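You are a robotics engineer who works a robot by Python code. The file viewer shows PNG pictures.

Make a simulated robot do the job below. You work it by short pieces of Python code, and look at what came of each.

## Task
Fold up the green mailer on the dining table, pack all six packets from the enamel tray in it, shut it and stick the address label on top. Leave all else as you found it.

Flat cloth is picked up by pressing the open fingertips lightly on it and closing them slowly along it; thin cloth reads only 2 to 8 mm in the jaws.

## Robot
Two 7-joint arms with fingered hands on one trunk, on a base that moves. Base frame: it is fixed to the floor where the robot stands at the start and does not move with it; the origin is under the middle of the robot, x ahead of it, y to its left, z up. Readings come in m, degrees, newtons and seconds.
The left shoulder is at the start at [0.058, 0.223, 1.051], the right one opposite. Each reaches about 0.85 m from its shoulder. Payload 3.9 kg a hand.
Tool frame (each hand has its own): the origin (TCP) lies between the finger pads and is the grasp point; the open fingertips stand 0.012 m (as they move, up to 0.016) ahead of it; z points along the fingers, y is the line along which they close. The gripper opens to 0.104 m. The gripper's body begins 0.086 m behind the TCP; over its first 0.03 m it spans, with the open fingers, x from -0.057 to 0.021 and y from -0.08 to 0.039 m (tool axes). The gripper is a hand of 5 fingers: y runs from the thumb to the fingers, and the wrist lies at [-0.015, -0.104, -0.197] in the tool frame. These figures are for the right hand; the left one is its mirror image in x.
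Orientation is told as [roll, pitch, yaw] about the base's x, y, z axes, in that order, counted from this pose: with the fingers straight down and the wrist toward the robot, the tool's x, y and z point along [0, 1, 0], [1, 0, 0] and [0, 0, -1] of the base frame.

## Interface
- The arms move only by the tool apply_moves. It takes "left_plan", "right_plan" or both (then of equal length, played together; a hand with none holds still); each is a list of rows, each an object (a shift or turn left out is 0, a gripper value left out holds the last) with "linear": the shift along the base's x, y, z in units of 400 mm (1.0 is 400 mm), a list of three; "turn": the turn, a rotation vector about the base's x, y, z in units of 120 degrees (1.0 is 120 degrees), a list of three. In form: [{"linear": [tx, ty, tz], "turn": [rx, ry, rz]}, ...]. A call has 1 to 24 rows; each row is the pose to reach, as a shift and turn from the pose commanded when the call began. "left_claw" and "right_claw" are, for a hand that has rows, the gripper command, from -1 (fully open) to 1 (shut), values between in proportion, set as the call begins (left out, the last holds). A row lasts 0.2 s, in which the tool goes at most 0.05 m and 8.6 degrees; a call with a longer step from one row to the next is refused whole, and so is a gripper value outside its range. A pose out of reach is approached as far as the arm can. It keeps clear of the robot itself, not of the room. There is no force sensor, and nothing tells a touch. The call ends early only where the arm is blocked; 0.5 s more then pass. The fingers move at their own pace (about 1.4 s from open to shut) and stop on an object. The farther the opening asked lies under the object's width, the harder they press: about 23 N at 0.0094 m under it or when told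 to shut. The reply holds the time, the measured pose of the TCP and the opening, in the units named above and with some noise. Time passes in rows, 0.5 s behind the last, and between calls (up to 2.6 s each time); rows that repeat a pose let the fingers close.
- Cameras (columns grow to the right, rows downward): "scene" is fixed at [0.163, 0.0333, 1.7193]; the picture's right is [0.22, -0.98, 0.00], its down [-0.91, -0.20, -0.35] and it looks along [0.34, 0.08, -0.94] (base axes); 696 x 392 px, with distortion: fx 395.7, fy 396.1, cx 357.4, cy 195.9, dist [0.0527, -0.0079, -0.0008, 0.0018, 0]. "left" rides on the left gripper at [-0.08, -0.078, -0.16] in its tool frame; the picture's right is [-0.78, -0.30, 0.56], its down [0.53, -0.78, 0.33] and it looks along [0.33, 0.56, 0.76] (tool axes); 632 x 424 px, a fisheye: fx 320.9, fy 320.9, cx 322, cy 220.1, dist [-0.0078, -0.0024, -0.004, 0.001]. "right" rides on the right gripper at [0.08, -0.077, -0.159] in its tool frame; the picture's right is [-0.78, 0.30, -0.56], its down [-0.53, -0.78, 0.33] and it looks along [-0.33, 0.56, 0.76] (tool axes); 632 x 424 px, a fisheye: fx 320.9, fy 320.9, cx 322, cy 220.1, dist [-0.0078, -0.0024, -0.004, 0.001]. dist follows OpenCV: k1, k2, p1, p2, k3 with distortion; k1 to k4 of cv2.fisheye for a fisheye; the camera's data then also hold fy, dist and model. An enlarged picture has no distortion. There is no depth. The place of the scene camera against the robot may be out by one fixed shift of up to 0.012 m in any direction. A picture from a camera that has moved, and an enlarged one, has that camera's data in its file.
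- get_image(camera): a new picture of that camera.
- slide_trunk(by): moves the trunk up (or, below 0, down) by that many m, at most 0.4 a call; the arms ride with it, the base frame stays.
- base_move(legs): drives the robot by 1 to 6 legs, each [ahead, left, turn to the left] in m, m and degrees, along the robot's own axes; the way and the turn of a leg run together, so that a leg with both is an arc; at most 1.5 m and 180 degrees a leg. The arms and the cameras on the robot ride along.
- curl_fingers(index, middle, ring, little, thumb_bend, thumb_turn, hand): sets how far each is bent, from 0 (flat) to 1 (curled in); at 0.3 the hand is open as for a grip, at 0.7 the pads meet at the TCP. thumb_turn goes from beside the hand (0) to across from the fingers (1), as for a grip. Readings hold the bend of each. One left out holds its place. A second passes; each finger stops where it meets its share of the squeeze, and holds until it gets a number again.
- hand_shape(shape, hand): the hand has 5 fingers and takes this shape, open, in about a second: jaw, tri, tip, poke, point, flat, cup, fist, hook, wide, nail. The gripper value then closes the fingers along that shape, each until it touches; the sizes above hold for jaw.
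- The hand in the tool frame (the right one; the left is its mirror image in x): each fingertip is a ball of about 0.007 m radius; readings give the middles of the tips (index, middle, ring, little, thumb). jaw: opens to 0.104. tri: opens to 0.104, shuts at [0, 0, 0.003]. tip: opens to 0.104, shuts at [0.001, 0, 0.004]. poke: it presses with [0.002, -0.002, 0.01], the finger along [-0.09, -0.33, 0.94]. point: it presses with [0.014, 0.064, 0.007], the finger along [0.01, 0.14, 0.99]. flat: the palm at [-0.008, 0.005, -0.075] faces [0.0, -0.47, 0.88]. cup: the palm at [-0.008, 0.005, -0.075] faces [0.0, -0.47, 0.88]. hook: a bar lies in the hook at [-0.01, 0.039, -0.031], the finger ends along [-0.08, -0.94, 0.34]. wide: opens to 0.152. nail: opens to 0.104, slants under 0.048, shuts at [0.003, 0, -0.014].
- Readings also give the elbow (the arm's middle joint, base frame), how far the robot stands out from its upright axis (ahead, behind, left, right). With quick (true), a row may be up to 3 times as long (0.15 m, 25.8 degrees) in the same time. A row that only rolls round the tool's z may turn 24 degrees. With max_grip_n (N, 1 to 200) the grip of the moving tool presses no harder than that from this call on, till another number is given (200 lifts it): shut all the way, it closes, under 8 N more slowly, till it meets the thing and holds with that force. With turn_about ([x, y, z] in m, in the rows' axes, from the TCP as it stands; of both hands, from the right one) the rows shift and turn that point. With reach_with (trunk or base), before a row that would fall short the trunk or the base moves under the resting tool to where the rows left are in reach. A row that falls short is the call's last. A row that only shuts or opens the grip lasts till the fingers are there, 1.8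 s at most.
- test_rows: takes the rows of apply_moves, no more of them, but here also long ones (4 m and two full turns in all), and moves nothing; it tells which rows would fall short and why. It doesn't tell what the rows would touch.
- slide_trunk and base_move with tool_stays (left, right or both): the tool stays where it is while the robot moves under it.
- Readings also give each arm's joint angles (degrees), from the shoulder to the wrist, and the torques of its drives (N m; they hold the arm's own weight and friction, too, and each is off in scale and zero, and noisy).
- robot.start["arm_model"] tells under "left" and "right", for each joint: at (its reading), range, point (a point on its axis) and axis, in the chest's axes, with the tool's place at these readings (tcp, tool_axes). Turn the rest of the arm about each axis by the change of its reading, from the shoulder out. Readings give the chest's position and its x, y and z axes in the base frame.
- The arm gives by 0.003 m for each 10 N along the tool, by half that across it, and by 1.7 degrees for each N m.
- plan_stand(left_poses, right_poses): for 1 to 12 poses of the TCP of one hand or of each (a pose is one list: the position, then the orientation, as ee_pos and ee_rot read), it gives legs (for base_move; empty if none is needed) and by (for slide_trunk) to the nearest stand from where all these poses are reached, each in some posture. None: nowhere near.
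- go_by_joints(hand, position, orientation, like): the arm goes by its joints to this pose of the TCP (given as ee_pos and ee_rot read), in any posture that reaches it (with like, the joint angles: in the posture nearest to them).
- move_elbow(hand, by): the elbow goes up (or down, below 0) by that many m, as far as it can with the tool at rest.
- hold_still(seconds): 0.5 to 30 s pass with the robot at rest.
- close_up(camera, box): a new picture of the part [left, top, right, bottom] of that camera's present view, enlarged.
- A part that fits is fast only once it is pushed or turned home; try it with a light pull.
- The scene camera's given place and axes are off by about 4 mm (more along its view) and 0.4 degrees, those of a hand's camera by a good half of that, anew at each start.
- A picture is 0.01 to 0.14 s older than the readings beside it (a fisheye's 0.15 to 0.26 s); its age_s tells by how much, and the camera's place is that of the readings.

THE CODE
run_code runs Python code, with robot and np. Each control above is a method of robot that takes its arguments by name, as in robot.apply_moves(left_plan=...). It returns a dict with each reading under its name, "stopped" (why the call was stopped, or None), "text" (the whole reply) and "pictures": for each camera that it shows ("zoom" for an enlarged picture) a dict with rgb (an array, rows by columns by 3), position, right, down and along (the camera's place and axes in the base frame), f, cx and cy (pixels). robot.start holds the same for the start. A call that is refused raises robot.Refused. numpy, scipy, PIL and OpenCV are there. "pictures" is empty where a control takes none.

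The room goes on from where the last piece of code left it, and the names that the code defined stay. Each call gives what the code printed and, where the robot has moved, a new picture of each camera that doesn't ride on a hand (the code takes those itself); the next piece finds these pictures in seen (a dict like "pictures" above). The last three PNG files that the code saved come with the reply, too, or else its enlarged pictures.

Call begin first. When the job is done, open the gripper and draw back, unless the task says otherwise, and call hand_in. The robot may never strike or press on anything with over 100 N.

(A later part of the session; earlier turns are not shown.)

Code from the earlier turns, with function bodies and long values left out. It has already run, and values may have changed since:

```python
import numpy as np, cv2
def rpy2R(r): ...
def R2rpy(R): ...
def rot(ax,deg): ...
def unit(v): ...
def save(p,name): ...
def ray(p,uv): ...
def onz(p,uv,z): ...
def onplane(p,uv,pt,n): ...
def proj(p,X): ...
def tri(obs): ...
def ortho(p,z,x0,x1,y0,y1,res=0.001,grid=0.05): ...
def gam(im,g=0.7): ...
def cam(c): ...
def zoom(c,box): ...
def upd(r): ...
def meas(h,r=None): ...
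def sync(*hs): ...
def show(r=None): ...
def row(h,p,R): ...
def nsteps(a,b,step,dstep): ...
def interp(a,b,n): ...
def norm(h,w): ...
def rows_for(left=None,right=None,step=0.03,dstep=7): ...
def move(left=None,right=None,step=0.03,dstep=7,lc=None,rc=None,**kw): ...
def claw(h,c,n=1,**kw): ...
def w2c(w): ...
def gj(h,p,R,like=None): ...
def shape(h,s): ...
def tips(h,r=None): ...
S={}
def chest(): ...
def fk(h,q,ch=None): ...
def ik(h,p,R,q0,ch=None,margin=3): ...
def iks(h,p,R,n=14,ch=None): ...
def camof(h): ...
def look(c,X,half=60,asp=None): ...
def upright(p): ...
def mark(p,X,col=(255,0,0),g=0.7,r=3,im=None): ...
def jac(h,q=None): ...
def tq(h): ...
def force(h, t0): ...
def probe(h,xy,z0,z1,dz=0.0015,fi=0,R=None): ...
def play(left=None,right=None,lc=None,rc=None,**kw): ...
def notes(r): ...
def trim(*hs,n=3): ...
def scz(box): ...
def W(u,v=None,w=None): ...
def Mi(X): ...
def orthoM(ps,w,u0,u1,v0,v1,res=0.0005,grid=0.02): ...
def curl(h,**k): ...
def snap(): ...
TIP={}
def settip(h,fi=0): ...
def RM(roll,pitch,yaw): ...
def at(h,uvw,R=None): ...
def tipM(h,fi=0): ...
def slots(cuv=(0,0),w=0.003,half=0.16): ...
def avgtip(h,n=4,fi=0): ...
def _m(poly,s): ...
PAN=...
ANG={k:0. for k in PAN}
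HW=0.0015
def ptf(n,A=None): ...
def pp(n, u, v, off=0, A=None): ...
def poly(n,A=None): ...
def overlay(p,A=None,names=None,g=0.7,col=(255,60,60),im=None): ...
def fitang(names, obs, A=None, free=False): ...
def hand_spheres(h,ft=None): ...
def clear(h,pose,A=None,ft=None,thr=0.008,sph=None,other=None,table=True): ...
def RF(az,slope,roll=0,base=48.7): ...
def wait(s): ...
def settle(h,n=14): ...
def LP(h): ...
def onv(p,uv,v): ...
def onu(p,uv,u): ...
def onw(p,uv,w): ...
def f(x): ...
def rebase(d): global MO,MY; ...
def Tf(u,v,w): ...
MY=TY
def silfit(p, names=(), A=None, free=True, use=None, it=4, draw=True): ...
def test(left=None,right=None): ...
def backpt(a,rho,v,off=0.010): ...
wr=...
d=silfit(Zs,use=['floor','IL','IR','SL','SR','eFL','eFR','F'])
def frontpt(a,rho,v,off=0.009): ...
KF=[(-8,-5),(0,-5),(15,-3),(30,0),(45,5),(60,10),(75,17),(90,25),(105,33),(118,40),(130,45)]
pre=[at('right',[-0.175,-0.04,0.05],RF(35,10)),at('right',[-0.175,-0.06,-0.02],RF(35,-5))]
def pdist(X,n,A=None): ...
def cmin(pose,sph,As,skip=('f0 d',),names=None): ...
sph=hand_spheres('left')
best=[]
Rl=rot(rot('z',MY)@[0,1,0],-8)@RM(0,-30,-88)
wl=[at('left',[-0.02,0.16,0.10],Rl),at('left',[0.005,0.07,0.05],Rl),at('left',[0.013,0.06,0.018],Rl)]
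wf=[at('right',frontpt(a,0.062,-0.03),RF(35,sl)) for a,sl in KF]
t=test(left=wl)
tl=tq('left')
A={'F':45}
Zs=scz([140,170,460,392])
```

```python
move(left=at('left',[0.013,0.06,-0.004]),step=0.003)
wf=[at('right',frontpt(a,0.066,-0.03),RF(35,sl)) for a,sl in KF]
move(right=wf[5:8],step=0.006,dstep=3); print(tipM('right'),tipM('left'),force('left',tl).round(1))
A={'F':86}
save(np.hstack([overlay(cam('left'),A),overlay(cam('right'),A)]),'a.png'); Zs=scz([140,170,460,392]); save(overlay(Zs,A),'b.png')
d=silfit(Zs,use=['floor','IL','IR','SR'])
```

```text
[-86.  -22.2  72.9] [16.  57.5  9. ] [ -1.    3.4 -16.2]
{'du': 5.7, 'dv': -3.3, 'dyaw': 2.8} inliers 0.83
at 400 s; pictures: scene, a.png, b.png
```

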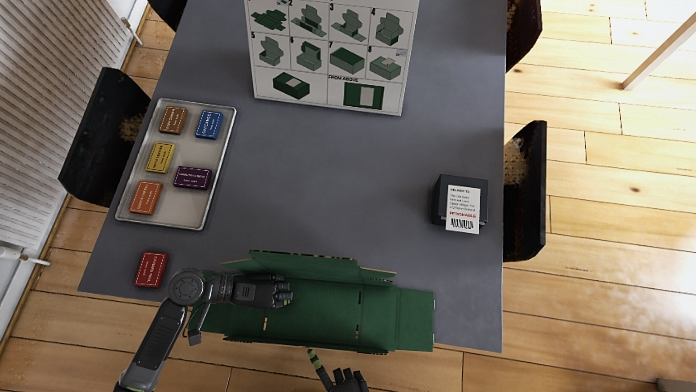

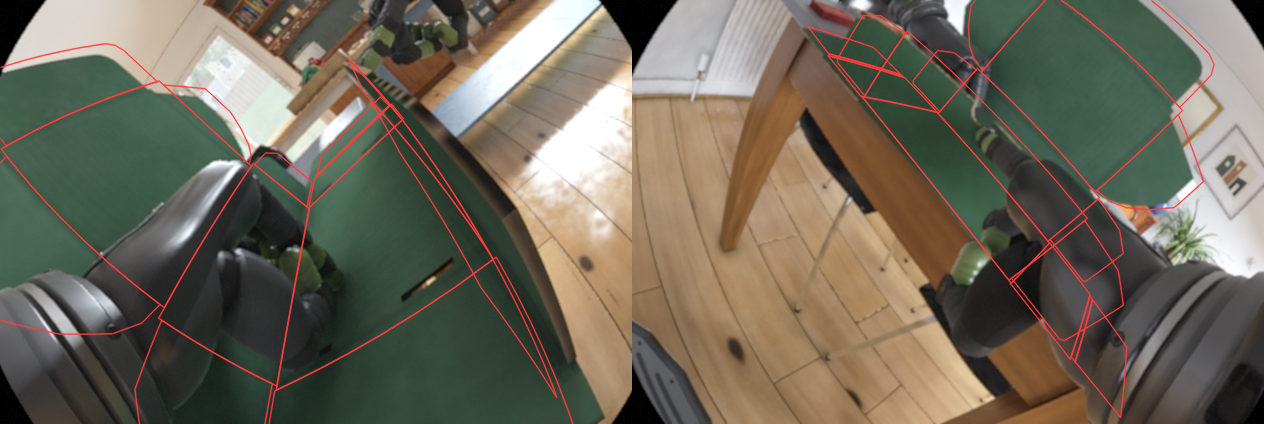

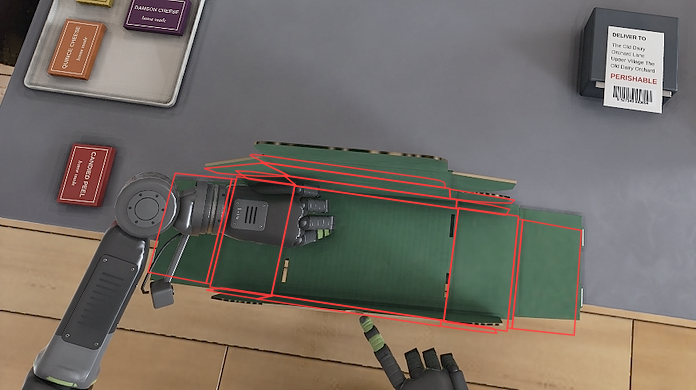

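```python
move(right=wf[3:7][::-1],step=0.01); 
Zs=scz([140,170,460,392]); d=silfit(Zs,['F'],{'F':45},use=['floor','IL','IR','SR','F','eFR','eFL']); rebase(d); ANG['F']=d['F']; print(tipM('left'))
KF2=[(30,0),(45,5),(60,10),(75,17),(90,25),(105,33),(118,40),(130,45)]
wf=[at('right',frontpt(a,0.060,0.04),RF(14,sl)) for a,sl in KF2]
print(test(right=wf)); print(clear('right',wf[-1],{'F':130},thr=0.015,other=meas('left'))); print(clear('left',meas('left'),{'F':130},thr=0.01))
save(overlay(Zs),'b.png')
```

```text
{'F': 55.9, 'du': 5.7, 'dv': -3.4, 'dyaw': 2.9} inliers 0.75
MO in table frame [-159.1  -13.8   -1. ] yaw 2.9
[13.6 60.8 10.5]
right hand would fall short: row 8 (row 8: joint 5, 7 at its end (1 is at the shoulder); short by 0.009 m and 5.0 degrees; another posture of the arm reaches the last pose; with reach_with the robot looks for a place from which the rows are in reach)
F/f0 d:-1
floor/f0 d:0 eFL/th p:0 dL/palm:2 table/f0 d:3 lid/palm:7 eFL/th m:8 dL/wrist:9
at 402 s; pictures: scene, b.png
```

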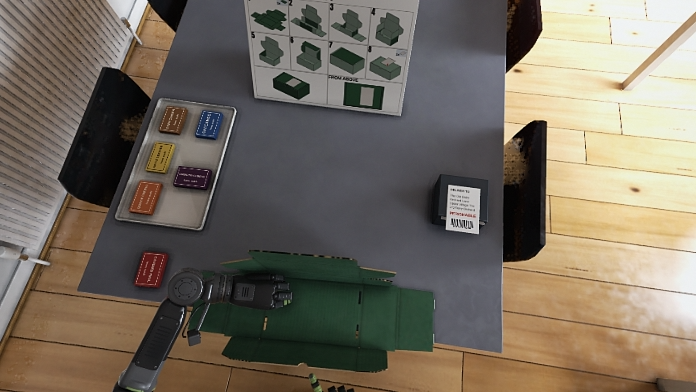

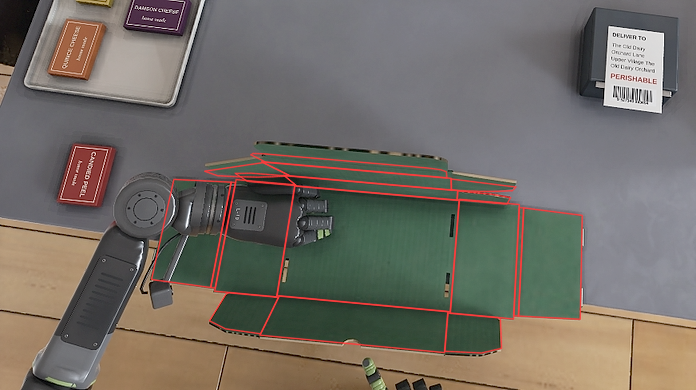

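```python
show()
for az,sls in ((14,(0,3,6,10,15,22,28,33)),(24,(0,5,10,17,25,33,40,45)),(20,(5,15,25,30,35,40,45,48))):
    wf=[at('right',frontpt(a,0.060,0.04),RF(az,sl)) for (a,_),sl in zip(KF2,sls)]
    print(az,test(right=wf))
    q=np.array(S['r']['right_joint angles'])
    for w in wf[::2]+wf[-1:]: q,e=ik('right',w[0],w[1],q); print(q.round(0),round(e,1))
```

```text
left [0.2271 0.2161 0.7715] [10.0, -30.7, -88.2] w 0.0 err [ 3.  -2.1 13.7] 1.0 q [37.4, 16.8, -21.7, 73.0, 89.8, -74.3, -82.7] elb [-0.0962, 0.4521, 0.8566]
right [0.055  0.0765 0.6982] [0.3, -48.8, 39.6] w 0.086 err [-3.2  0.2  0.9] 0.3 q [-21.0, 24.0, -22.2, 110.7, -29.7, 10.9, 38.9] elb [-0.3477, -0.2282, 0.8377]
t 402.4 stopped None
14 every row is in reach
[-30. -11. -17. 107. -39.  11.  19.] 0.0
[-26.  -4. -25. 116. -34.  -9.  19.] 0.0
[-18.  -1. -29. 123. -25. -32.  13.] 0.0
[-11. -10. -26. 126. -16. -57.  -1.] 0.0
[ -7. -12. -25. 125. -15. -65.  -3.] 0.0
24 every row is in reach
[-23.   5. -23. 108. -36.   6.  30.] 0.0
[-15.  16. -33. 121. -24. -21.  27.] 0.0
[ -2.  18. -37. 130.  -7. -54.  18.] 0.0
[ 12.  12. -36. 128.   5. -82.  15.] 0.0
[ 17.  10. -35. 125.   8. -89.  14.] 0.0
20 every row is in reach
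[-25.   4. -25. 113. -39.  -3.  30.] 0.0
[-14.  11. -35. 131. -16. -50.  15.] 0.0
[ -7.  -4. -28. 133.  -9. -72.  -2.] 0.0
[  4. -12. -23. 128.  -9. -90.  -7.] 0.0
[  7. -13. -22. 125.  -9. -94.  -8.] 0.0
at 402 s; pictures: scene
```

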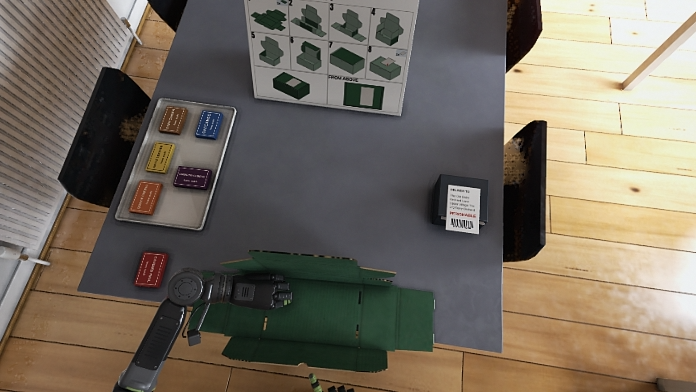

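```python
KF2=[(38,15),(50,20),(62,25),(75,30),(90,35),(105,40),(116,45),(126,48)]
wf=[at('right',frontpt(a,0.058,0.04),RF(18,sl)) for a,sl in KF2]
move(right=wf[0],step=0.015,dstep=4); show(); t=test(right=wf[1:]); print(t)
def fang(tp): 
    d=np.array([-(tp[0]+70.5),tp[2]-1.5]); r=np.linalg.norm(d); return round(np.degrees(np.arctan2(d[1],d[0])+np.arcsin(8/r)),1),round(r,1)
if t.startswith('every'):
    move(right=wf[1:5],step=0.006,dstep=3); print(tipM('right'),fang(tipM('right')),tipM('left'))
    move(right=wf[5:],step=0.006,dstep=3); print(tipM('right'),fang(tipM('right')),tipM('left'))
    A={'F':120}; i1=overlay(cam('left'),A); Zs=scz([140,170,460,392]); save(overlay(Zs,A),'b.png')
    move(right=wf[2:7][::-1],step=0.01); wait(1)
    A={'F':90}; pl=cam('left'); save(np.hstack([i1,overlay(pl,A)]),'a.png'); Zs=scz([140,170,460,392]); save(overlay(Zs,A),'c.png')
```

```text
left [0.2249 0.2158 0.7692] [10.0, -30.8, -88.2] w 0.0 err [ 0.8 -2.4 11.4] 1.1 q [37.4, 16.8, -21.6, 73.1, 89.8, -74.3, -82.8] elb [-0.0953, 0.4532, 0.8587]
right [0.0374 0.1367 0.7176] [-0.2, -33.7, 25.7] w 0.086 err [-2.4  0.6  2.3] 0.2 q [-20.3, 12.3, -35.8, 122.6, -37.4, -28.8, 33.8] elb [-0.3601, -0.1618, 0.816]
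t 404.3 stopped None
every row is in reach
[-82.7  38.7  61.5] (np.float64(86.0), np.float64(61.2)) [10.4 64.1  9.1]
[-43.5  51.   63.1] (np.float64(120.5), np.float64(67.3)) [12.3 60.9  6.8]
at 413 s; pictures: scene, b.png, a.png, c.png
```

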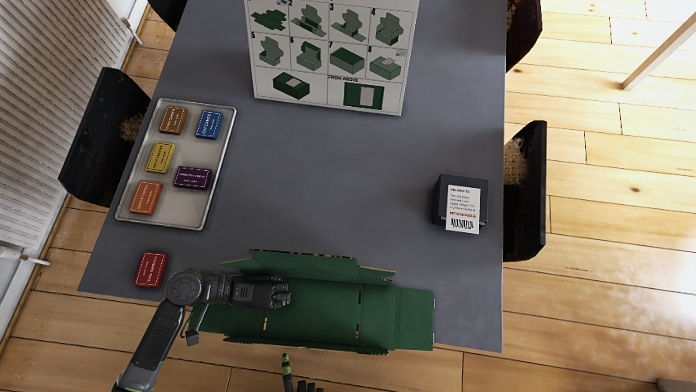

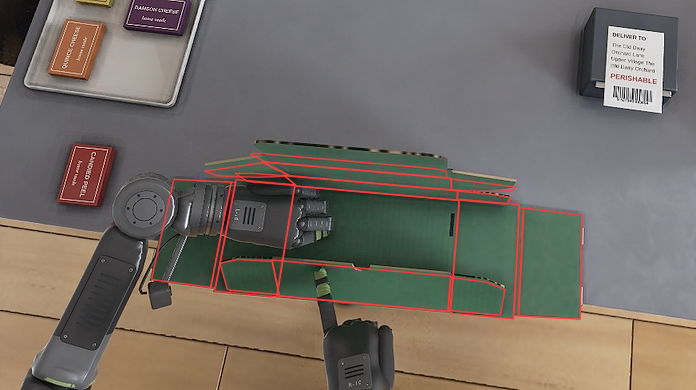

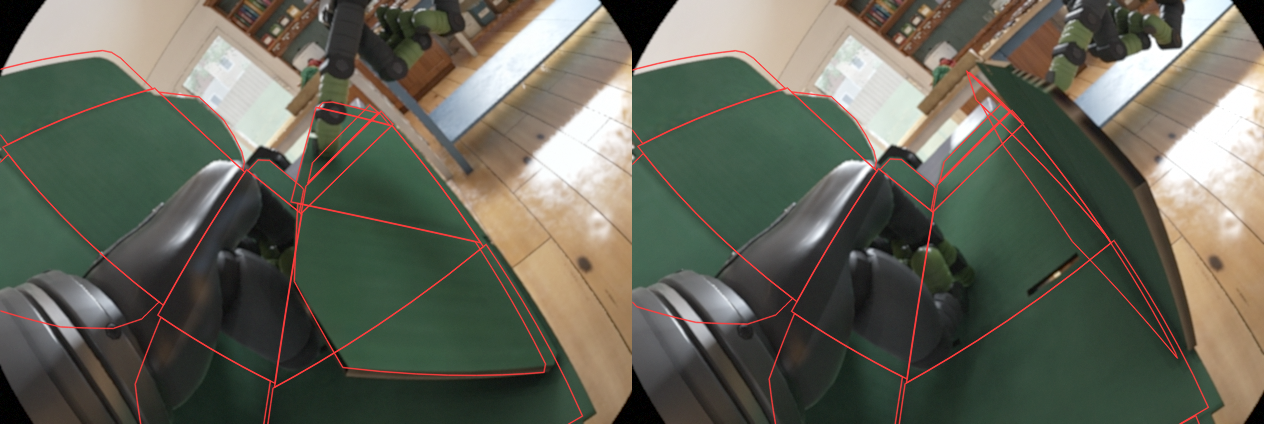

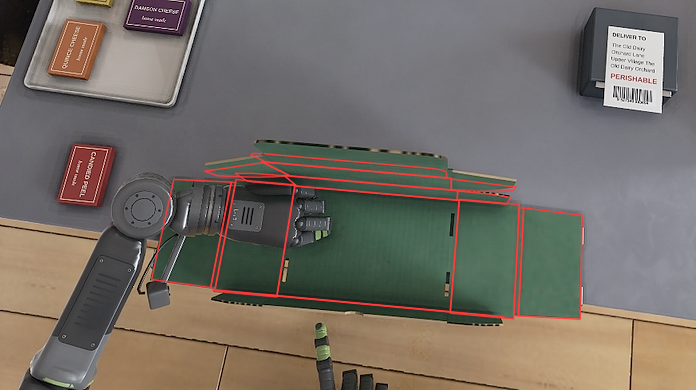

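```python
KF2=[(75,.058,30),(90,.058,36),(105,.056,43),(118,.054,50),(130,.053,56),(138,.052,60),(144,.052,62)]
wf=[at('right',frontpt(a,rho,0.035),RF(14,sl)) for a,rho,sl in KF2]
t=test(right=wf); print(t); print(clear('right',wf[-1],{'F':137},thr=0.015,other=meas('left'))); print(clear('left',meas('left'),{'F':137},thr=0.008))
if t.startswith('every'):
    move(right=wf[:-1],step=0.006,dstep=3); print(tipM('right'),fang(tipM('right')),tipM('left'))
    if fang(tipM('right'))[0]<135: move(right=wf[-1],step=0.004,dstep=3); print(tipM('right'),fang(tipM('right')),tipM('left'))
    A={'F':137}; i1=overlay(cam('left'),A)
    move(right=wf[:5][::-1]+[at('right',frontpt(62,0.058,0.035),RF(14,28))],step=0.01); wait(1)
    A={'F':90}; pl=cam('left'); save(np.hstack([i1,overlay(pl,A)]),'a.png'); Zs=scz([140,170,460,392]); save(overlay(Zs,A),'c.png')
```

```text
every row is in reach
F/f0 d:-7 F/f0 m:10
eFL/th p:-7 eFL/th m:-3 floor/f0 d:0 table/f0 d:3 F/f0 p:4 dL/palm:4 F/f0 m:5
[-36.6  40.   50.1] (np.float64(132.7), np.float64(59.3)) [11.6 61.2  8.4]
[-34.5  36.   47.4] (np.float64(136.0), np.float64(58.3)) [11.7 61.6  8.6]
at 421 s; pictures: scene, a.png, c.png
```

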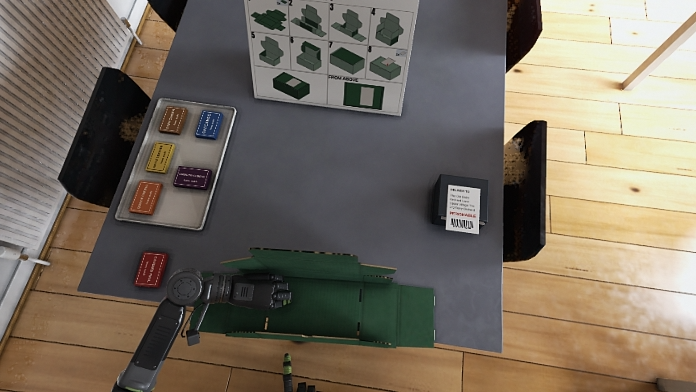

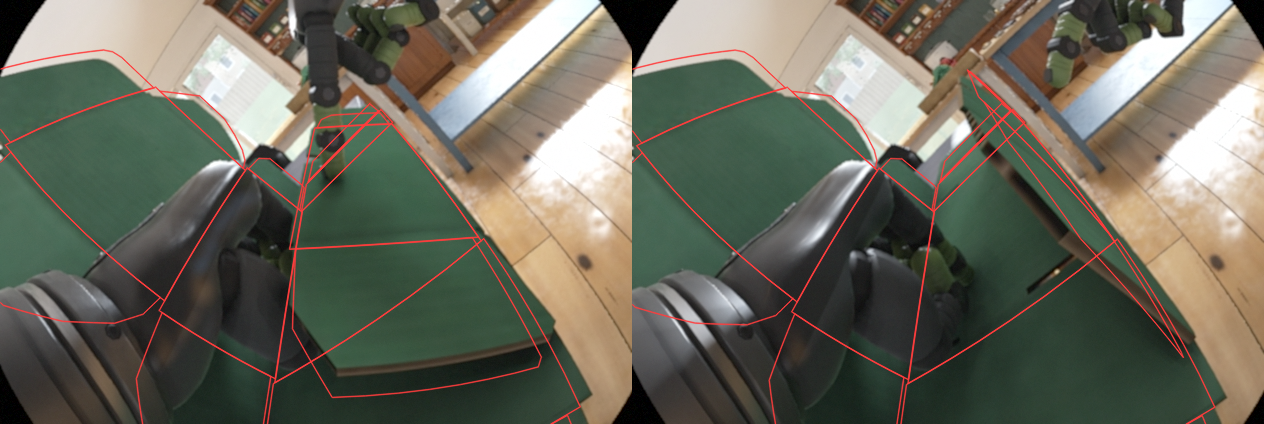

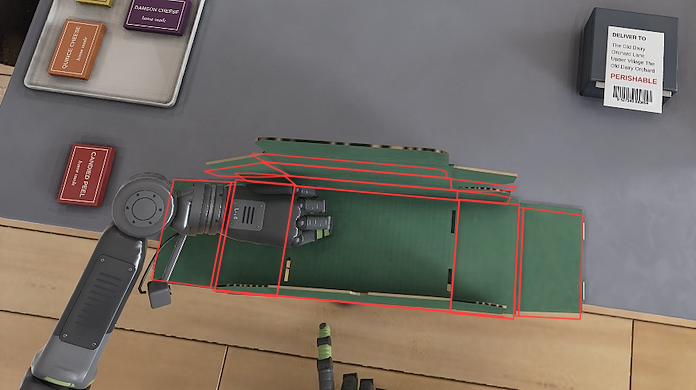

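```python
move(left=at('left',[0.013,0.06,0.025]),step=0.005)
move(left=[at('left',[0.005,0.10,0.06]),at('left',[0.0,0.24,0.10])],right=at('right',[-0.14,-0.02,0.12],RF(25,35)),step=0.02)
Zs=scz([170,215,450,372]); pl=look('left',W(0,0.09,0.07),170); pr=cam('right')
A={'F':98,'B':88,'lid':1}
save(overlay(Zs,A),'a.png'); save(overlay(pl,A),'b.png'); save(overlay(pr,A),'c.png')
```

```text
NOTE ['right hand out of reach, approached as far as the arm can: row 4 (row 4: joint 4 at its end (1 is at the shoulder); short by 0.016 m and 2.0 degrees)']
left [0.2186 0.2409 0.8118] [9.3, -29.8, -87.8] w 0.0 err [0. 0. 0.] 0.0 q [38.2, 20.8, -19.9, 80.1, 90.9, -77.7, -75.8] elb [-0.0976, 0.4736, 0.8662]
right [0.0271 0.0937 0.7942] [0.0, -17.3, 27.3] w 0.0853 err [0. 0. 0.] 0.0 q [17.5, 37.7, -61.5, 143.9, -11.7, -77.1, 50.4] elb [-0.1597, -0.2734, 0.8535]
t 423.9 stopped None
Traceback (most recent call last):
  File "code74", line 2, in <module>
    move(left=[at('left',[0.005,0.10,0.06]),at('left',[0.0,0.24,0.10])],right=at('right',[-0.14,-0.02,0.12],RF(25,35)),step=0.02)
    ~~~~^^^^^^^^^^^^^^^^^^^^^^^^^^^^^^^^^^^^^^^^^^^^^^^^^^^^^^^^^^^^^^^^^^^^^^^^^^^^^^^^^^^^^^^^^^^^^^^^^^^^^^^^^^^^^^^^^^^^^^^^^
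  File "code17", line 17, in play
    sync(*P); show(); raise RuntimeError('stopped/short: %s err %.4f'%(r['stopped'],err))
                      ^^^^^^^^^^^^^^^^^^^^^^^^^^^^^^^^^^^^^^^^^^^^^^^^^^^^^^^^^^^^^^^^^^^
RuntimeError: stopped/short: None err 0.1619
at 424 s; pictures: scene
```

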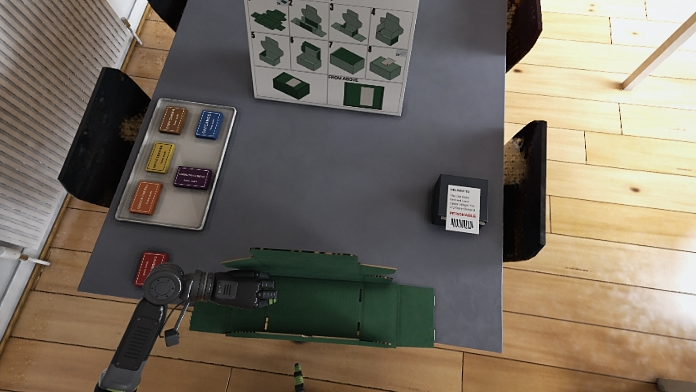

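```python
def move(left=None,right=None,step=0.03,dstep=7,lc=None,rc=None,chk=True,**kw):
    if chk:
        t=test(left,right)
        if not t.startswith('every'): raise RuntimeError('not run: '+t)
    return play(**rows_for(left,right,step,dstep),lc=lc,rc=rc,**kw)
trim()
move(left=[at('left',[0.0,0.24,0.09])],step=0.02)
Zs=scz([170,215,450,372]); pl=look('left',W(0,0.09,0.07),170); pr=cam('right')
A={'F':98,'B':88,'lid':1}
save(overlay(Zs,A),'a.png'); save(overlay(pl,A),'b.png'); save(overlay(pr,A),'c.png')
```

```text
at 428 s; pictures: scene, a.png, b.png, c.png
```

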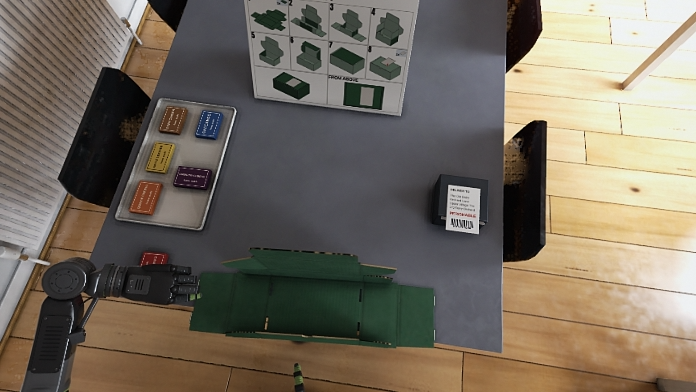

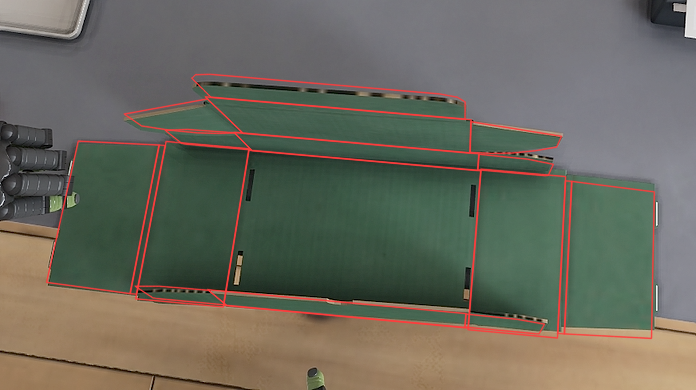

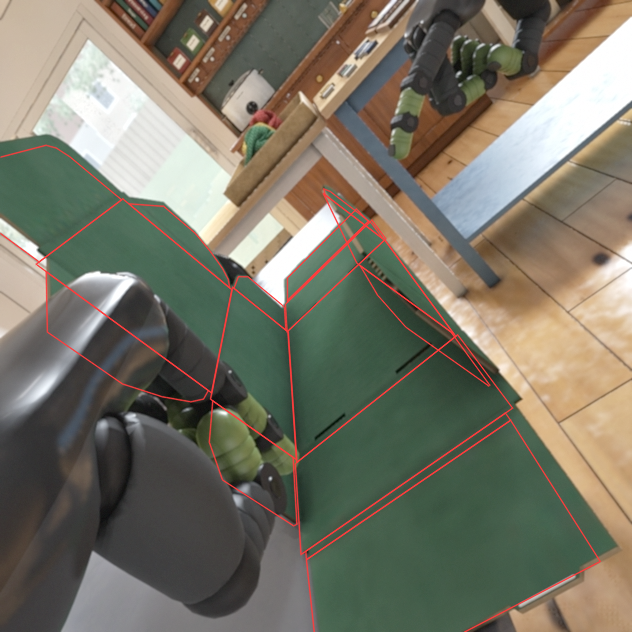

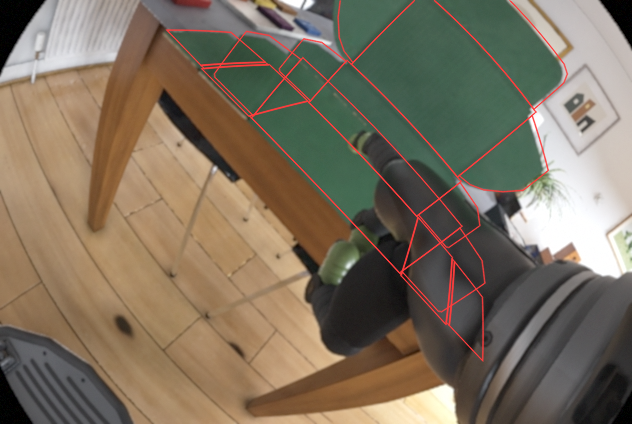

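```python
ANG.update(F=98,B=88,lid=1,dL=10,dR=0)
d=silfit(Zs,use=['IL','IR','SR','SL']); rebase(d)
move(right=[at('right',[-0.10,-0.03,0.13],RF(50,35)),at('right',[-0.0,-0.12,0.14],RF(80,40))],left=at('left',[0.0,0.24,0.15]),step=0.025)
shape('right','poke'); LP('left'); settle('right'); trim(); show()
def RH(h,pt=-15,yw=88,ln=-8): return rot(rot('z',MY)@[0,1,0],ln)@RM(0,pt,yw if h=='right' else -yw)
hold=at('right',[0.012,0.005,0.009],RH('right'))
wr=[at('right',[-0.01,-0.12,0.12],RH('right')),at('right',[0.005,-0.01,0.06],RH('right')),at('right',[0.012,0.005,0.018],RH('right'))]
print(test(right=wr),[clear('right',q,thr=0.004) for q in rows_for(right=wr)['right']], clear('right',hold,thr=0.012))
wl=[at('left',[-0.04,0.20,0.13],RF(-50,60)),at('left',[-0.042,0.078,0.11],RF(-45,68)),at('left',[-0.042,0.078,0.062],RF(-45,68)),at('left',frontpt(58,0.064,0.078,-0.009),RF(-45,75))]
print(test(left=wl)); print([clear('left',q,thr=0.01,other=hold) for q in wl])
```

```text
{'du': 3.1, 'dv': -1.6, 'dyaw': 1.0} inliers 0.89
MO in table frame [-155.9  -15.2   -1. ] yaw 3.9
Traceback (most recent call last):
  File "code76", line 3, in <module>
    move(right=[at('right',[-0.10,-0.03,0.13],RF(50,35)),at('right',[-0.0,-0.12,0.14],RF(80,40))],left=at('left',[0.0,0.24,0.15]),step=0.025)
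    ~~~~^^^^^^^^^^^^^^^^^^^^^^^^^^^^^^^^^^^^^^^^^^^^^^^^^^^^^^^^^^^^^^^^^^^^^^^^^^^^^^^^^^^^^^^^^^^^^^^^^^^^^^^^^^^^^^^^^^^^^^^^^^^^^^^^^^^^^
  File "code75", line 4, in move
    if not t.startswith('every'): raise RuntimeError('not run: '+t)
                                  ^^^^^^^^^^^^^^^^^^^^^^^^^^^^^^^^^
RuntimeError: not run: right hand would fall short: row 1 (row 1: joint 4 at its end (1 is at the shoulder); short by 0.107 m and 32.0 degrees; another posture of the arm reaches the last pose; with reach_with the robot looks for a place from which the rows are in reach)
at 428 s; pictures: scene
```

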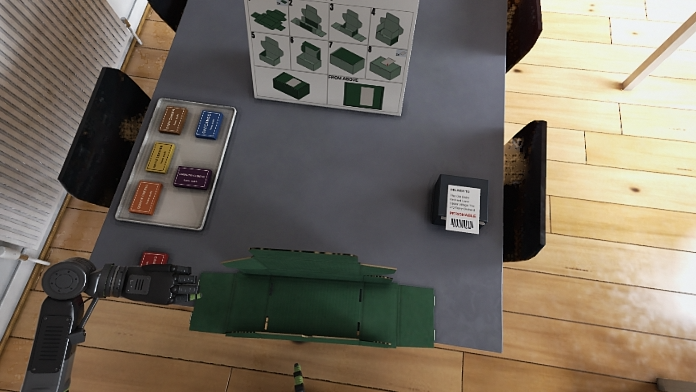

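```python
r=upd(robot.slide_trunk(by=0.07)); trim(); print(tipM('right'),tipM('left'),r['chest position'])
move(right=[at('right',[-0.06,0.02,0.17],RF(35,35)),at('right',[-0.01,-0.04,0.16],RF(65,38)),at('right',[-0.01,-0.09,0.15],RF(80,40))],left=at('left',[0.0,0.26,0.16]),step=0.025)
shape('right','poke'); LP('left'); settle('right'); trim(); show()
def RH(h,pt=-15,yw=88,ln=-8): return rot(rot('z',MY)@[0,1,0],ln)@RM(0,pt,yw if h=='right' else -yw)
hold=at('right',[0.012,0.005,0.009],RH('right'))
wr=[at('right',[-0.01,-0.12,0.12],RH('right')),at('right',[0.005,-0.01,0.06],RH('right')),at('right',[0.012,0.005,0.018],RH('right'))]
print(test(right=wr),[clear('right',q,thr=0.004) for q in rows_for(right=wr)['right']], clear('right',hold,thr=0.012))
wl=[at('left',[-0.04,0.20,0.13],RF(-50,60)),at('left',[-0.042,0.078,0.11],RF(-45,68)),at('left',[-0.042,0.078,0.062],RF(-45,68)),at('left',frontpt(58,0.064,0.078,-0.009),RF(-45,75))]
print(test(left=wl)); print([clear('left',q,thr=0.01,other=hold) for q in wl])
```

```text
[-126.8   10.6  157.7] [  1.2 241.5 161.5] [-0.313, 0.1247, 1.1897]
left [0.0, 0.93, 0.95, 0.96, 1.0, 1.0] [-0.0119  0.0959 -0.0244]
right [0.71, 0.93, 0.95, 0.96, 1.0, 1.0] [ 0.0032 -0.0002  0.0038]
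left [0.1868 0.41   0.9216] [9.2, -30.0, -88.0] w 0.0855 err [ 0.  0. -0.] 0.0 q [37.0, 31.7, -4.8, 70.9, 98.2, -96.7, -83.7] elb [-0.127, 0.5333, 0.9696]
right [ 0.2378 -0.0305  0.8688] [0.0, -8.6, 88.3] w 0.0 err [-0.  0.  0.] 0.0 q [45.7, 33.6, -31.1, 73.6, 87.8, -83.6, -66.7] elb [-0.04, -0.2524, 1.0006]
t 450.7 stopped None
every row is in reach ['', '', '', '', '', '', '', '', '', ''] floor/f0 d:-1 table/f0 d:2
every row is in reach
['', '', 'eFL/f1 p:6 eFL/f1 m:7 F/f0 m:8 F/f0 d:9', '']
at 451 s; pictures: scene
```

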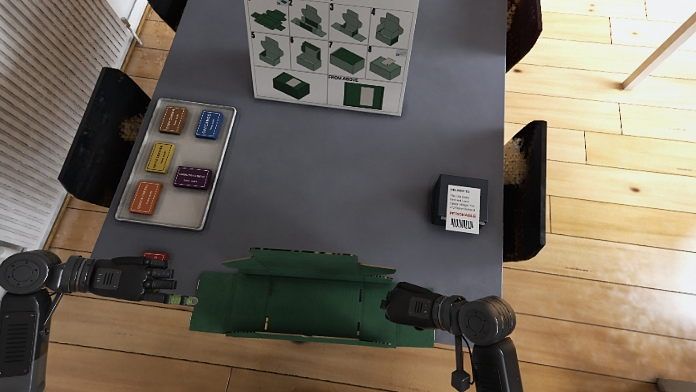

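```python
move(right=wr,step=0.03); tr=tq('right'); move(right=at('right',[0.012,0.005,-0.001]),step=0.004); print(tipM('right'),force('right',tr).round(1))
move(left=[wl[0],wl[1],at('left',[-0.042,0.078,0.066],RF(-45,68))],step=0.025)
arc=[at('left',frontpt(a,0.064,0.078,-0.009),RF(-45,sl)) for a,sl in((95,70),(80,73),(70,75),(58,77))]
move(left=arc,step=0.006,dstep=3); print(tipM('left'),tipM('right'))
Zs=scz([170,215,450,372]); i1=overlay(Zs,{'F':62})
move(left=arc[:3][::-1]+[at('left',[-0.040,0.078,0.070],RF(-45,68))],step=0.01); wait(1)
Zs=scz([170,215,450,372]); save(np.vstack([i1,overlay(Zs,{'F':90})]),'a.png'); save(np.hstack([overlay(cam('left'),{'F':90}),overlay(cam('right'),{'F':90})]),'b.png')
```

```text
[12.4  4.7 10.8] [  2.7   1.8 -15.9]
[-92.2  77.5  62.1] [13.5  5.8  9.7]
at 466 s; pictures: scene, a.png, b.png
```

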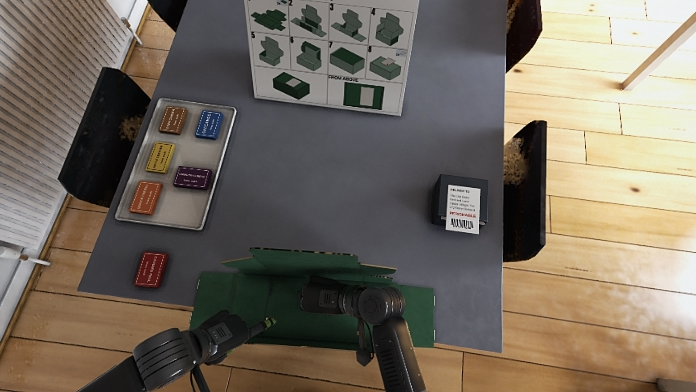

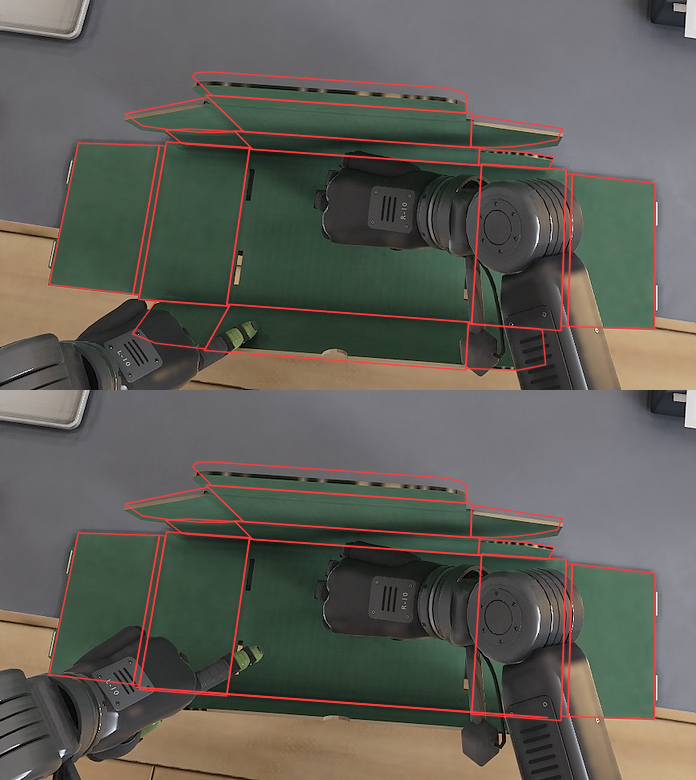

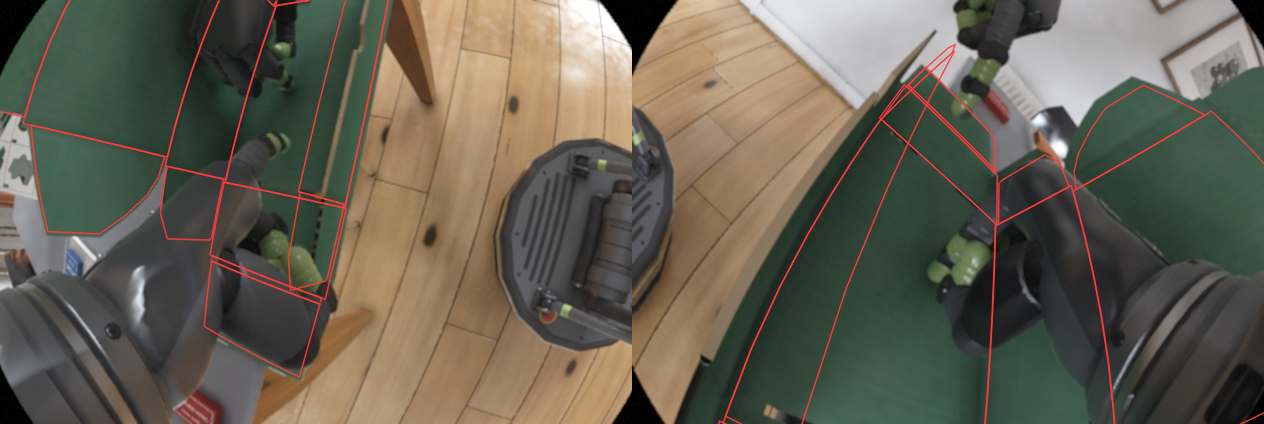

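```python
ANG['F']=76
pa=[at('left',[-0.045,0.078,0.11],RF(-45,62)),at('left',[-0.125,0.07,0.11],RF(-30,50)),at('left',[-0.118,0.06,0.062],RF(-25,42))]
print([clear('left',q,thr=0.008,other=meas('right')) for q in pa])
move(left=pa,step=0.025)
move(left=at('left',[-0.0785,0.06,0.060]),step=0.004); print(tipM('left'))
move(left=at('left',[-0.10,0.06,0.065]),step=0.008); wait(1)
Zs=scz([170,215,450,372]); save(overlay(Zs,{'F':90}),'a.png'); save(np.hstack([overlay(cam('left'),{'F':90}),overlay(cam('right'),{'F':90})]),'b.png')
```

```text
['', '', '']
[-81.   60.4  55.2]
at 473 s; pictures: scene, a.png, b.png
```

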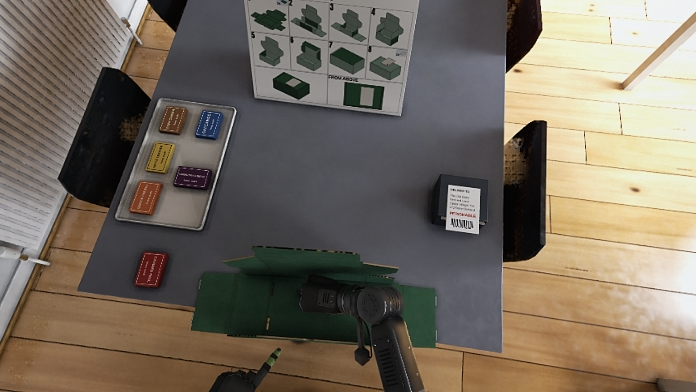

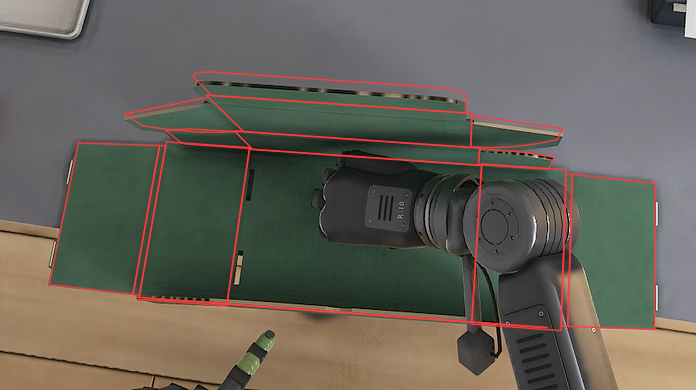

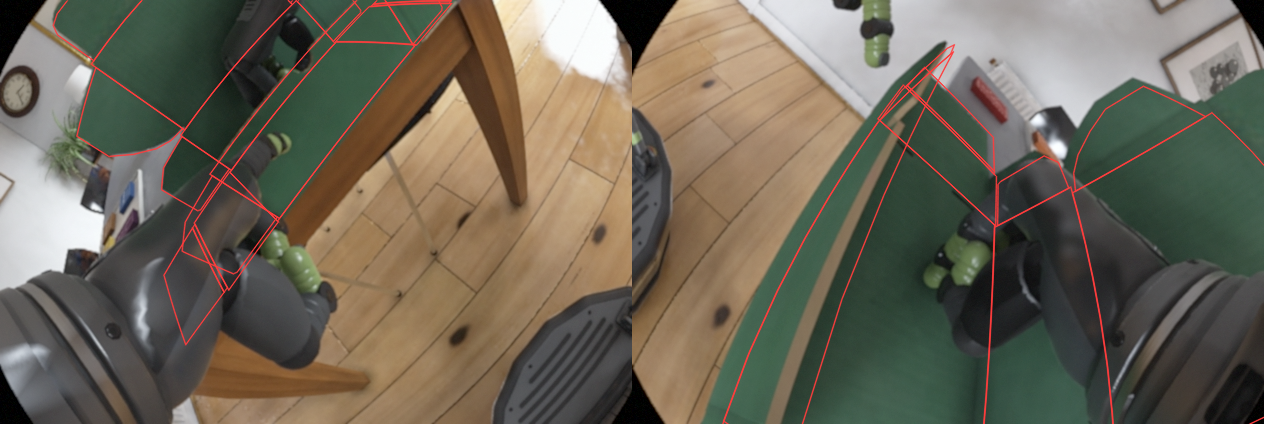

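```python
ANG['F']=87
def earpt(fb,s,e,w=0.028,r=0.050,off=0.009):
    # fb -1 front, +1 back; s +1 left, -1 right
    e=np.radians(e); return [fb*(0.0712-r*np.sin(e)+off*np.cos(e)),s*(0.109+r*np.cos(e)+off*np.sin(e)),w]
KE=[(-15,-45),(0,-48),(20,-56),(40,-66),(60,-76),(80,-86),(100,-90),(115,-92),(130,-94),(143,-95)]
we=[at('left',earpt(-1,1,e),RF(az,45)) for e,az in KE]
pre=[at('left',[-0.11,0.12,0.05],RF(-35,44))]
print(test(left=pre+we))
for (e,az),q in zip(KE,we): print(e,clear('left',q,{'eFL':max(e,0)},thr=0.01,other=meas('right')))
print(clear('right',meas('right'),{'eFL':140},thr=0.015))
```

```text
every row is in reach
-15 
0 eFL/f0 d:-1 eFL/f0 m:2
20 eFL/f0 d:-1 eFL/f0 m:4
40 eFL/f0 d:-1 eFL/f0 m:6
60 eFL/f0 d:0 eFL/f0 m:7
80 eFL/f0 d:0 eFL/f0 m:9
100 eFL/f0 d:0 eFL/f0 m:10
115 eFL/f0 d:0
130 eFL/f0 d:0
143 eFL/f0 d:1 eFL/f0 m:9
floor/f0 d:1 table/f0 d:4 lid/palm:11 B/f3 p:13 lid/f3 p:13 B/f3 m:14 lid/f3 m:14
at 473 s; pictures: scene
```

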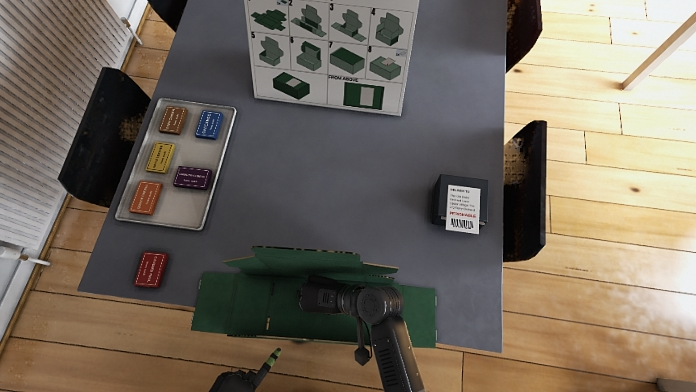

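```python
move(left=pre+we[:1],step=0.02)
move(left=we[1:6],step=0.006,dstep=4); print(tipM('left'),tipM('right'))
A={'eFL':78}
Zs=scz([170,215,450,372]); save(overlay(Zs,A),'a.png'); save(np.hstack([overlay(cam('left'),A),overlay(cam('right'),A)]),'b.png')
```

```text
[-25.8 127.9  27.8] [11.6 -4.1 12.8]
at 482 s; pictures: scene, a.png, b.png
```

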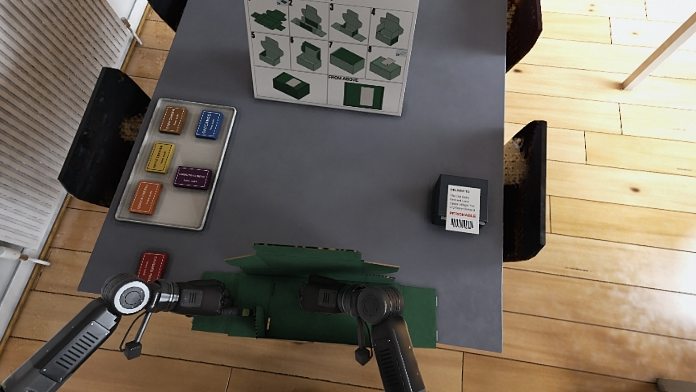

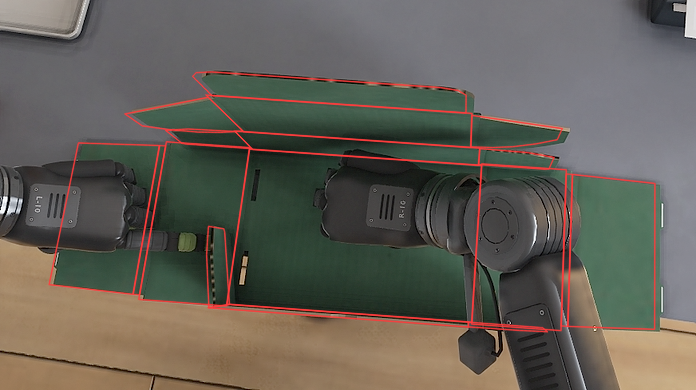

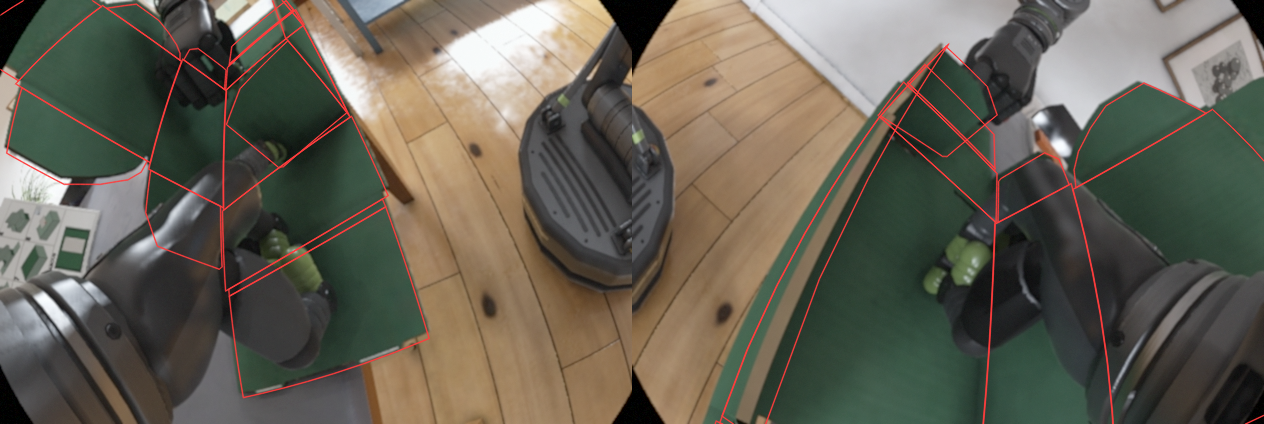

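```python
def earang(fb,s,tp,du=0,dv=0):
    a=-fb*(tp[0]-du-fb*71.2); b=s*(tp[1]-dv)-109; r=np.hypot(a,b); return round(float(np.degrees(np.arctan2(a,b)+np.arcsin(8.5/r))),1),round(float(r),1)
we2=[at('left',np.array(earpt(-1,1,e))+[0,-0.007,0],RF(az,45)) for e,az in KE[6:]]
move(left=we2[:2],step=0.006,dstep=4); print(tipM('left'),tipM('right'),earang(-1,1,tipM('left'),0,-7))
move(left=we2[2:],step=0.006,dstep=4); print(tipM('left'),tipM('right'),earang(-1,1,tipM('left'),0,-7))
Zs=scz([170,215,450,372]); d=silfit(Zs,use=['IL','IR','SR','SL']); i1=overlay(Zs,{'eFL':138})
move(left=we2[:3][::-1]+[we[4]],step=0.01); wait(1); print(tipM('right'))
Zs=scz([170,215,450,372]); d=silfit(Zs,use=['IL','IR','SR','SL']); rebase(d); A={'eFL':95}
save(np.vstack([i1,overlay(Zs,A)]),'a.png'); save(np.hstack([overlay(cam('left'),A),overlay(cam('right'),A)]),'b.png')
```

```text
[-15.9  91.9  23.6] [11.4 -3.9 11.3] (109.0, 56.2)
[-34.8  66.3  27.1] [11.5 -4.  13.6] (144.0, 51.0)
{'du': 0.0, 'dv': -5.1, 'dyaw': -0.2} inliers 0.80
[12.2 -4.  12.3]
{'du': 0.1, 'dv': -5.0, 'dyaw': -0.2} inliers 0.77
MO in table frame [-155.5  -20.2   -1. ] yaw 3.7
at 490 s; pictures: scene, a.png, b.png
```

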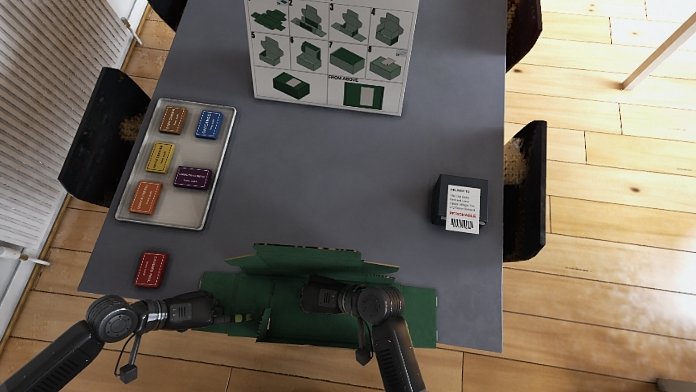

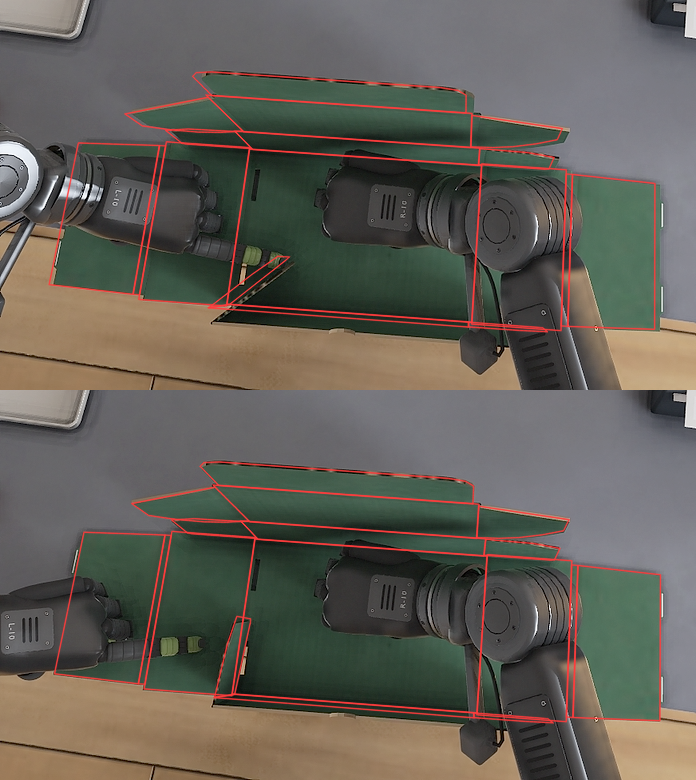

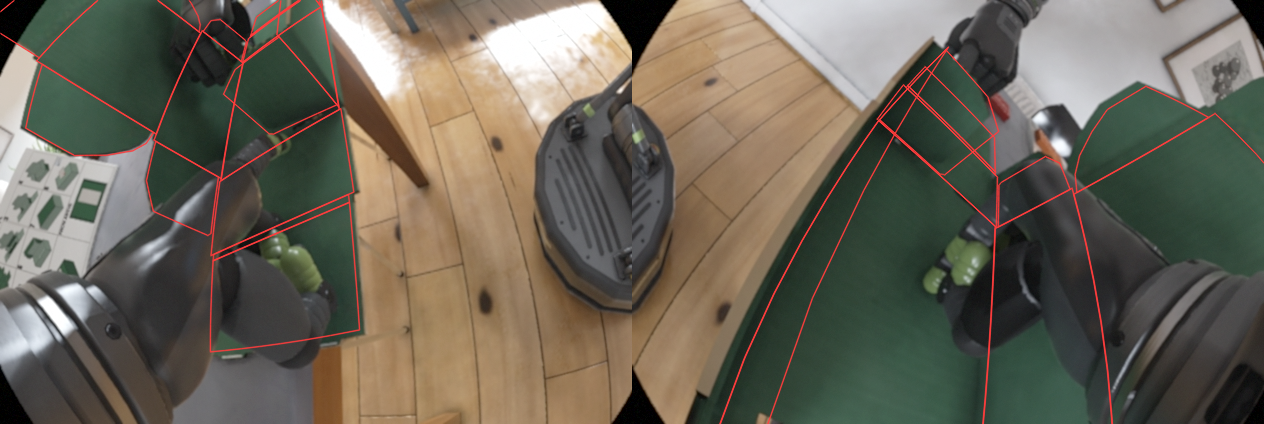

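```python
ANG.update(F=78,eFL=96)
KB=[(-15,-92),(0,-92),(20,-90),(40,-86),(60,-82),(80,-78),(100,-72),(115,-68),(130,-64),(143,-62)]
wb=[at('left',earpt(1,1,e),RF(az,42)) for e,az in KB]
pre=[at('left',[-0.02,0.20,0.04],RF(-80,42)),at('left',[0.085,0.20,0.04],RF(-90,42))]
print(test(left=pre+wb))
print([clear('left',q,thr=0.008) for q in rows_for(left=pre+wb[:1])['left']])
for (e,az),q in zip(KB,wb): print(e,clear('left',q,{'eBL':max(e,0)},thr=0.01,other=meas('right')))
print(clear('right',meas('right'),{'eBL':140},thr=0.015))
```

```text
left hand would fall short: row 2, 3, 4 (row 2: the arm is stretched; short by 0.021 m and 2.0 degrees; another posture of the arm reaches the last pose; with reach_with the robot looks for a place from which the rows are in reach)
['', '', '', '', '', '', '', 'eBL/f0 d:8', '']
-15 
0 eBL/f0 d:-1 eBL/f0 m:1 eBL/f0 p:9
20 eBL/f0 d:-1 eBL/f0 m:4
40 eBL/f0 d:-1 eBL/f0 m:7
60 eBL/f0 d:0 eBL/f0 m:9
80 eBL/f0 d:0
100 eBL/f0 d:0
115 eBL/f0 d:0
130 eBL/f0 d:1
143 eBL/f0 d:1 eBL/f0 m:9
floor/f0 d:2 table/f0 d:5 lid/palm:13 eBL/f1 p:14 B/f3 p:15 lid/f3 p:15 eBL/f1 m:15
at 490 s; pictures: scene
```

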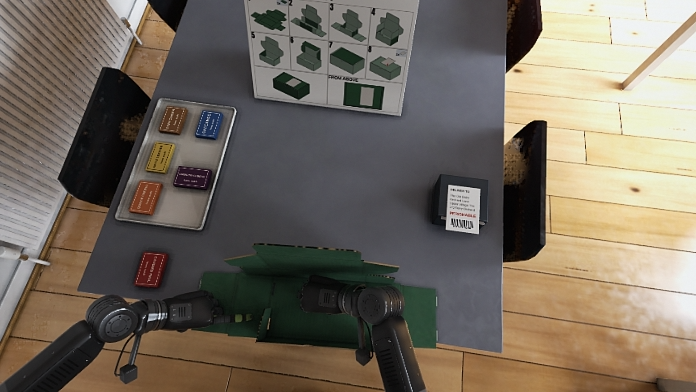

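```python
move(right=at('right',[0.012,0.008,0.03]),step=0.006)
r=upd(robot.base_move(legs=[[0.07,0,0]],tool_stays='both')); print(notes(r),r['robot x, y, heading'],r['stopped']); trim(); show(); settip('right'); print(TIP['right'],tipM('right'))
move(right=at('right',[0.010,0.002,0.016],RH('right')),step=0.01); tr=tq('right'); move(right=at('right',[0.010,0.002,0.0]),step=0.004); print(tipM('right'),force('right',tr).round(1))
print(test(left=pre+wb))
```

```text
[] [-0.2222, 0.1327, 4.7] None
left [0.144  0.3783 0.7545] [0.0, -3.6, -67.8] w 0.0856 err [ 0.1 -0.   0. ] 0.0 q [34.5, 59.1, -60.5, 100.0, 91.6, -43.0, -52.0] elb [-0.1361, 0.6349, 1.0408]
right [0.2346 0.1538 0.795 ] [-8.6, -14.9, 98.9] w 0.0 err [ 0.   0.  -0.1] 0.0 q [34.2, 19.8, -39.0, 82.8, 77.8, -66.7, -69.3] elb [-0.0011, -0.1769, 0.9308]
t 495.6 stopped None
[0.0019 0.0015 0.0023] [ 9.8  8.6 33.9]
[10.   0.2 10.8] [ -4.2  -4.1 -14.1]
every row is in reach
at 498 s; pictures: scene
```

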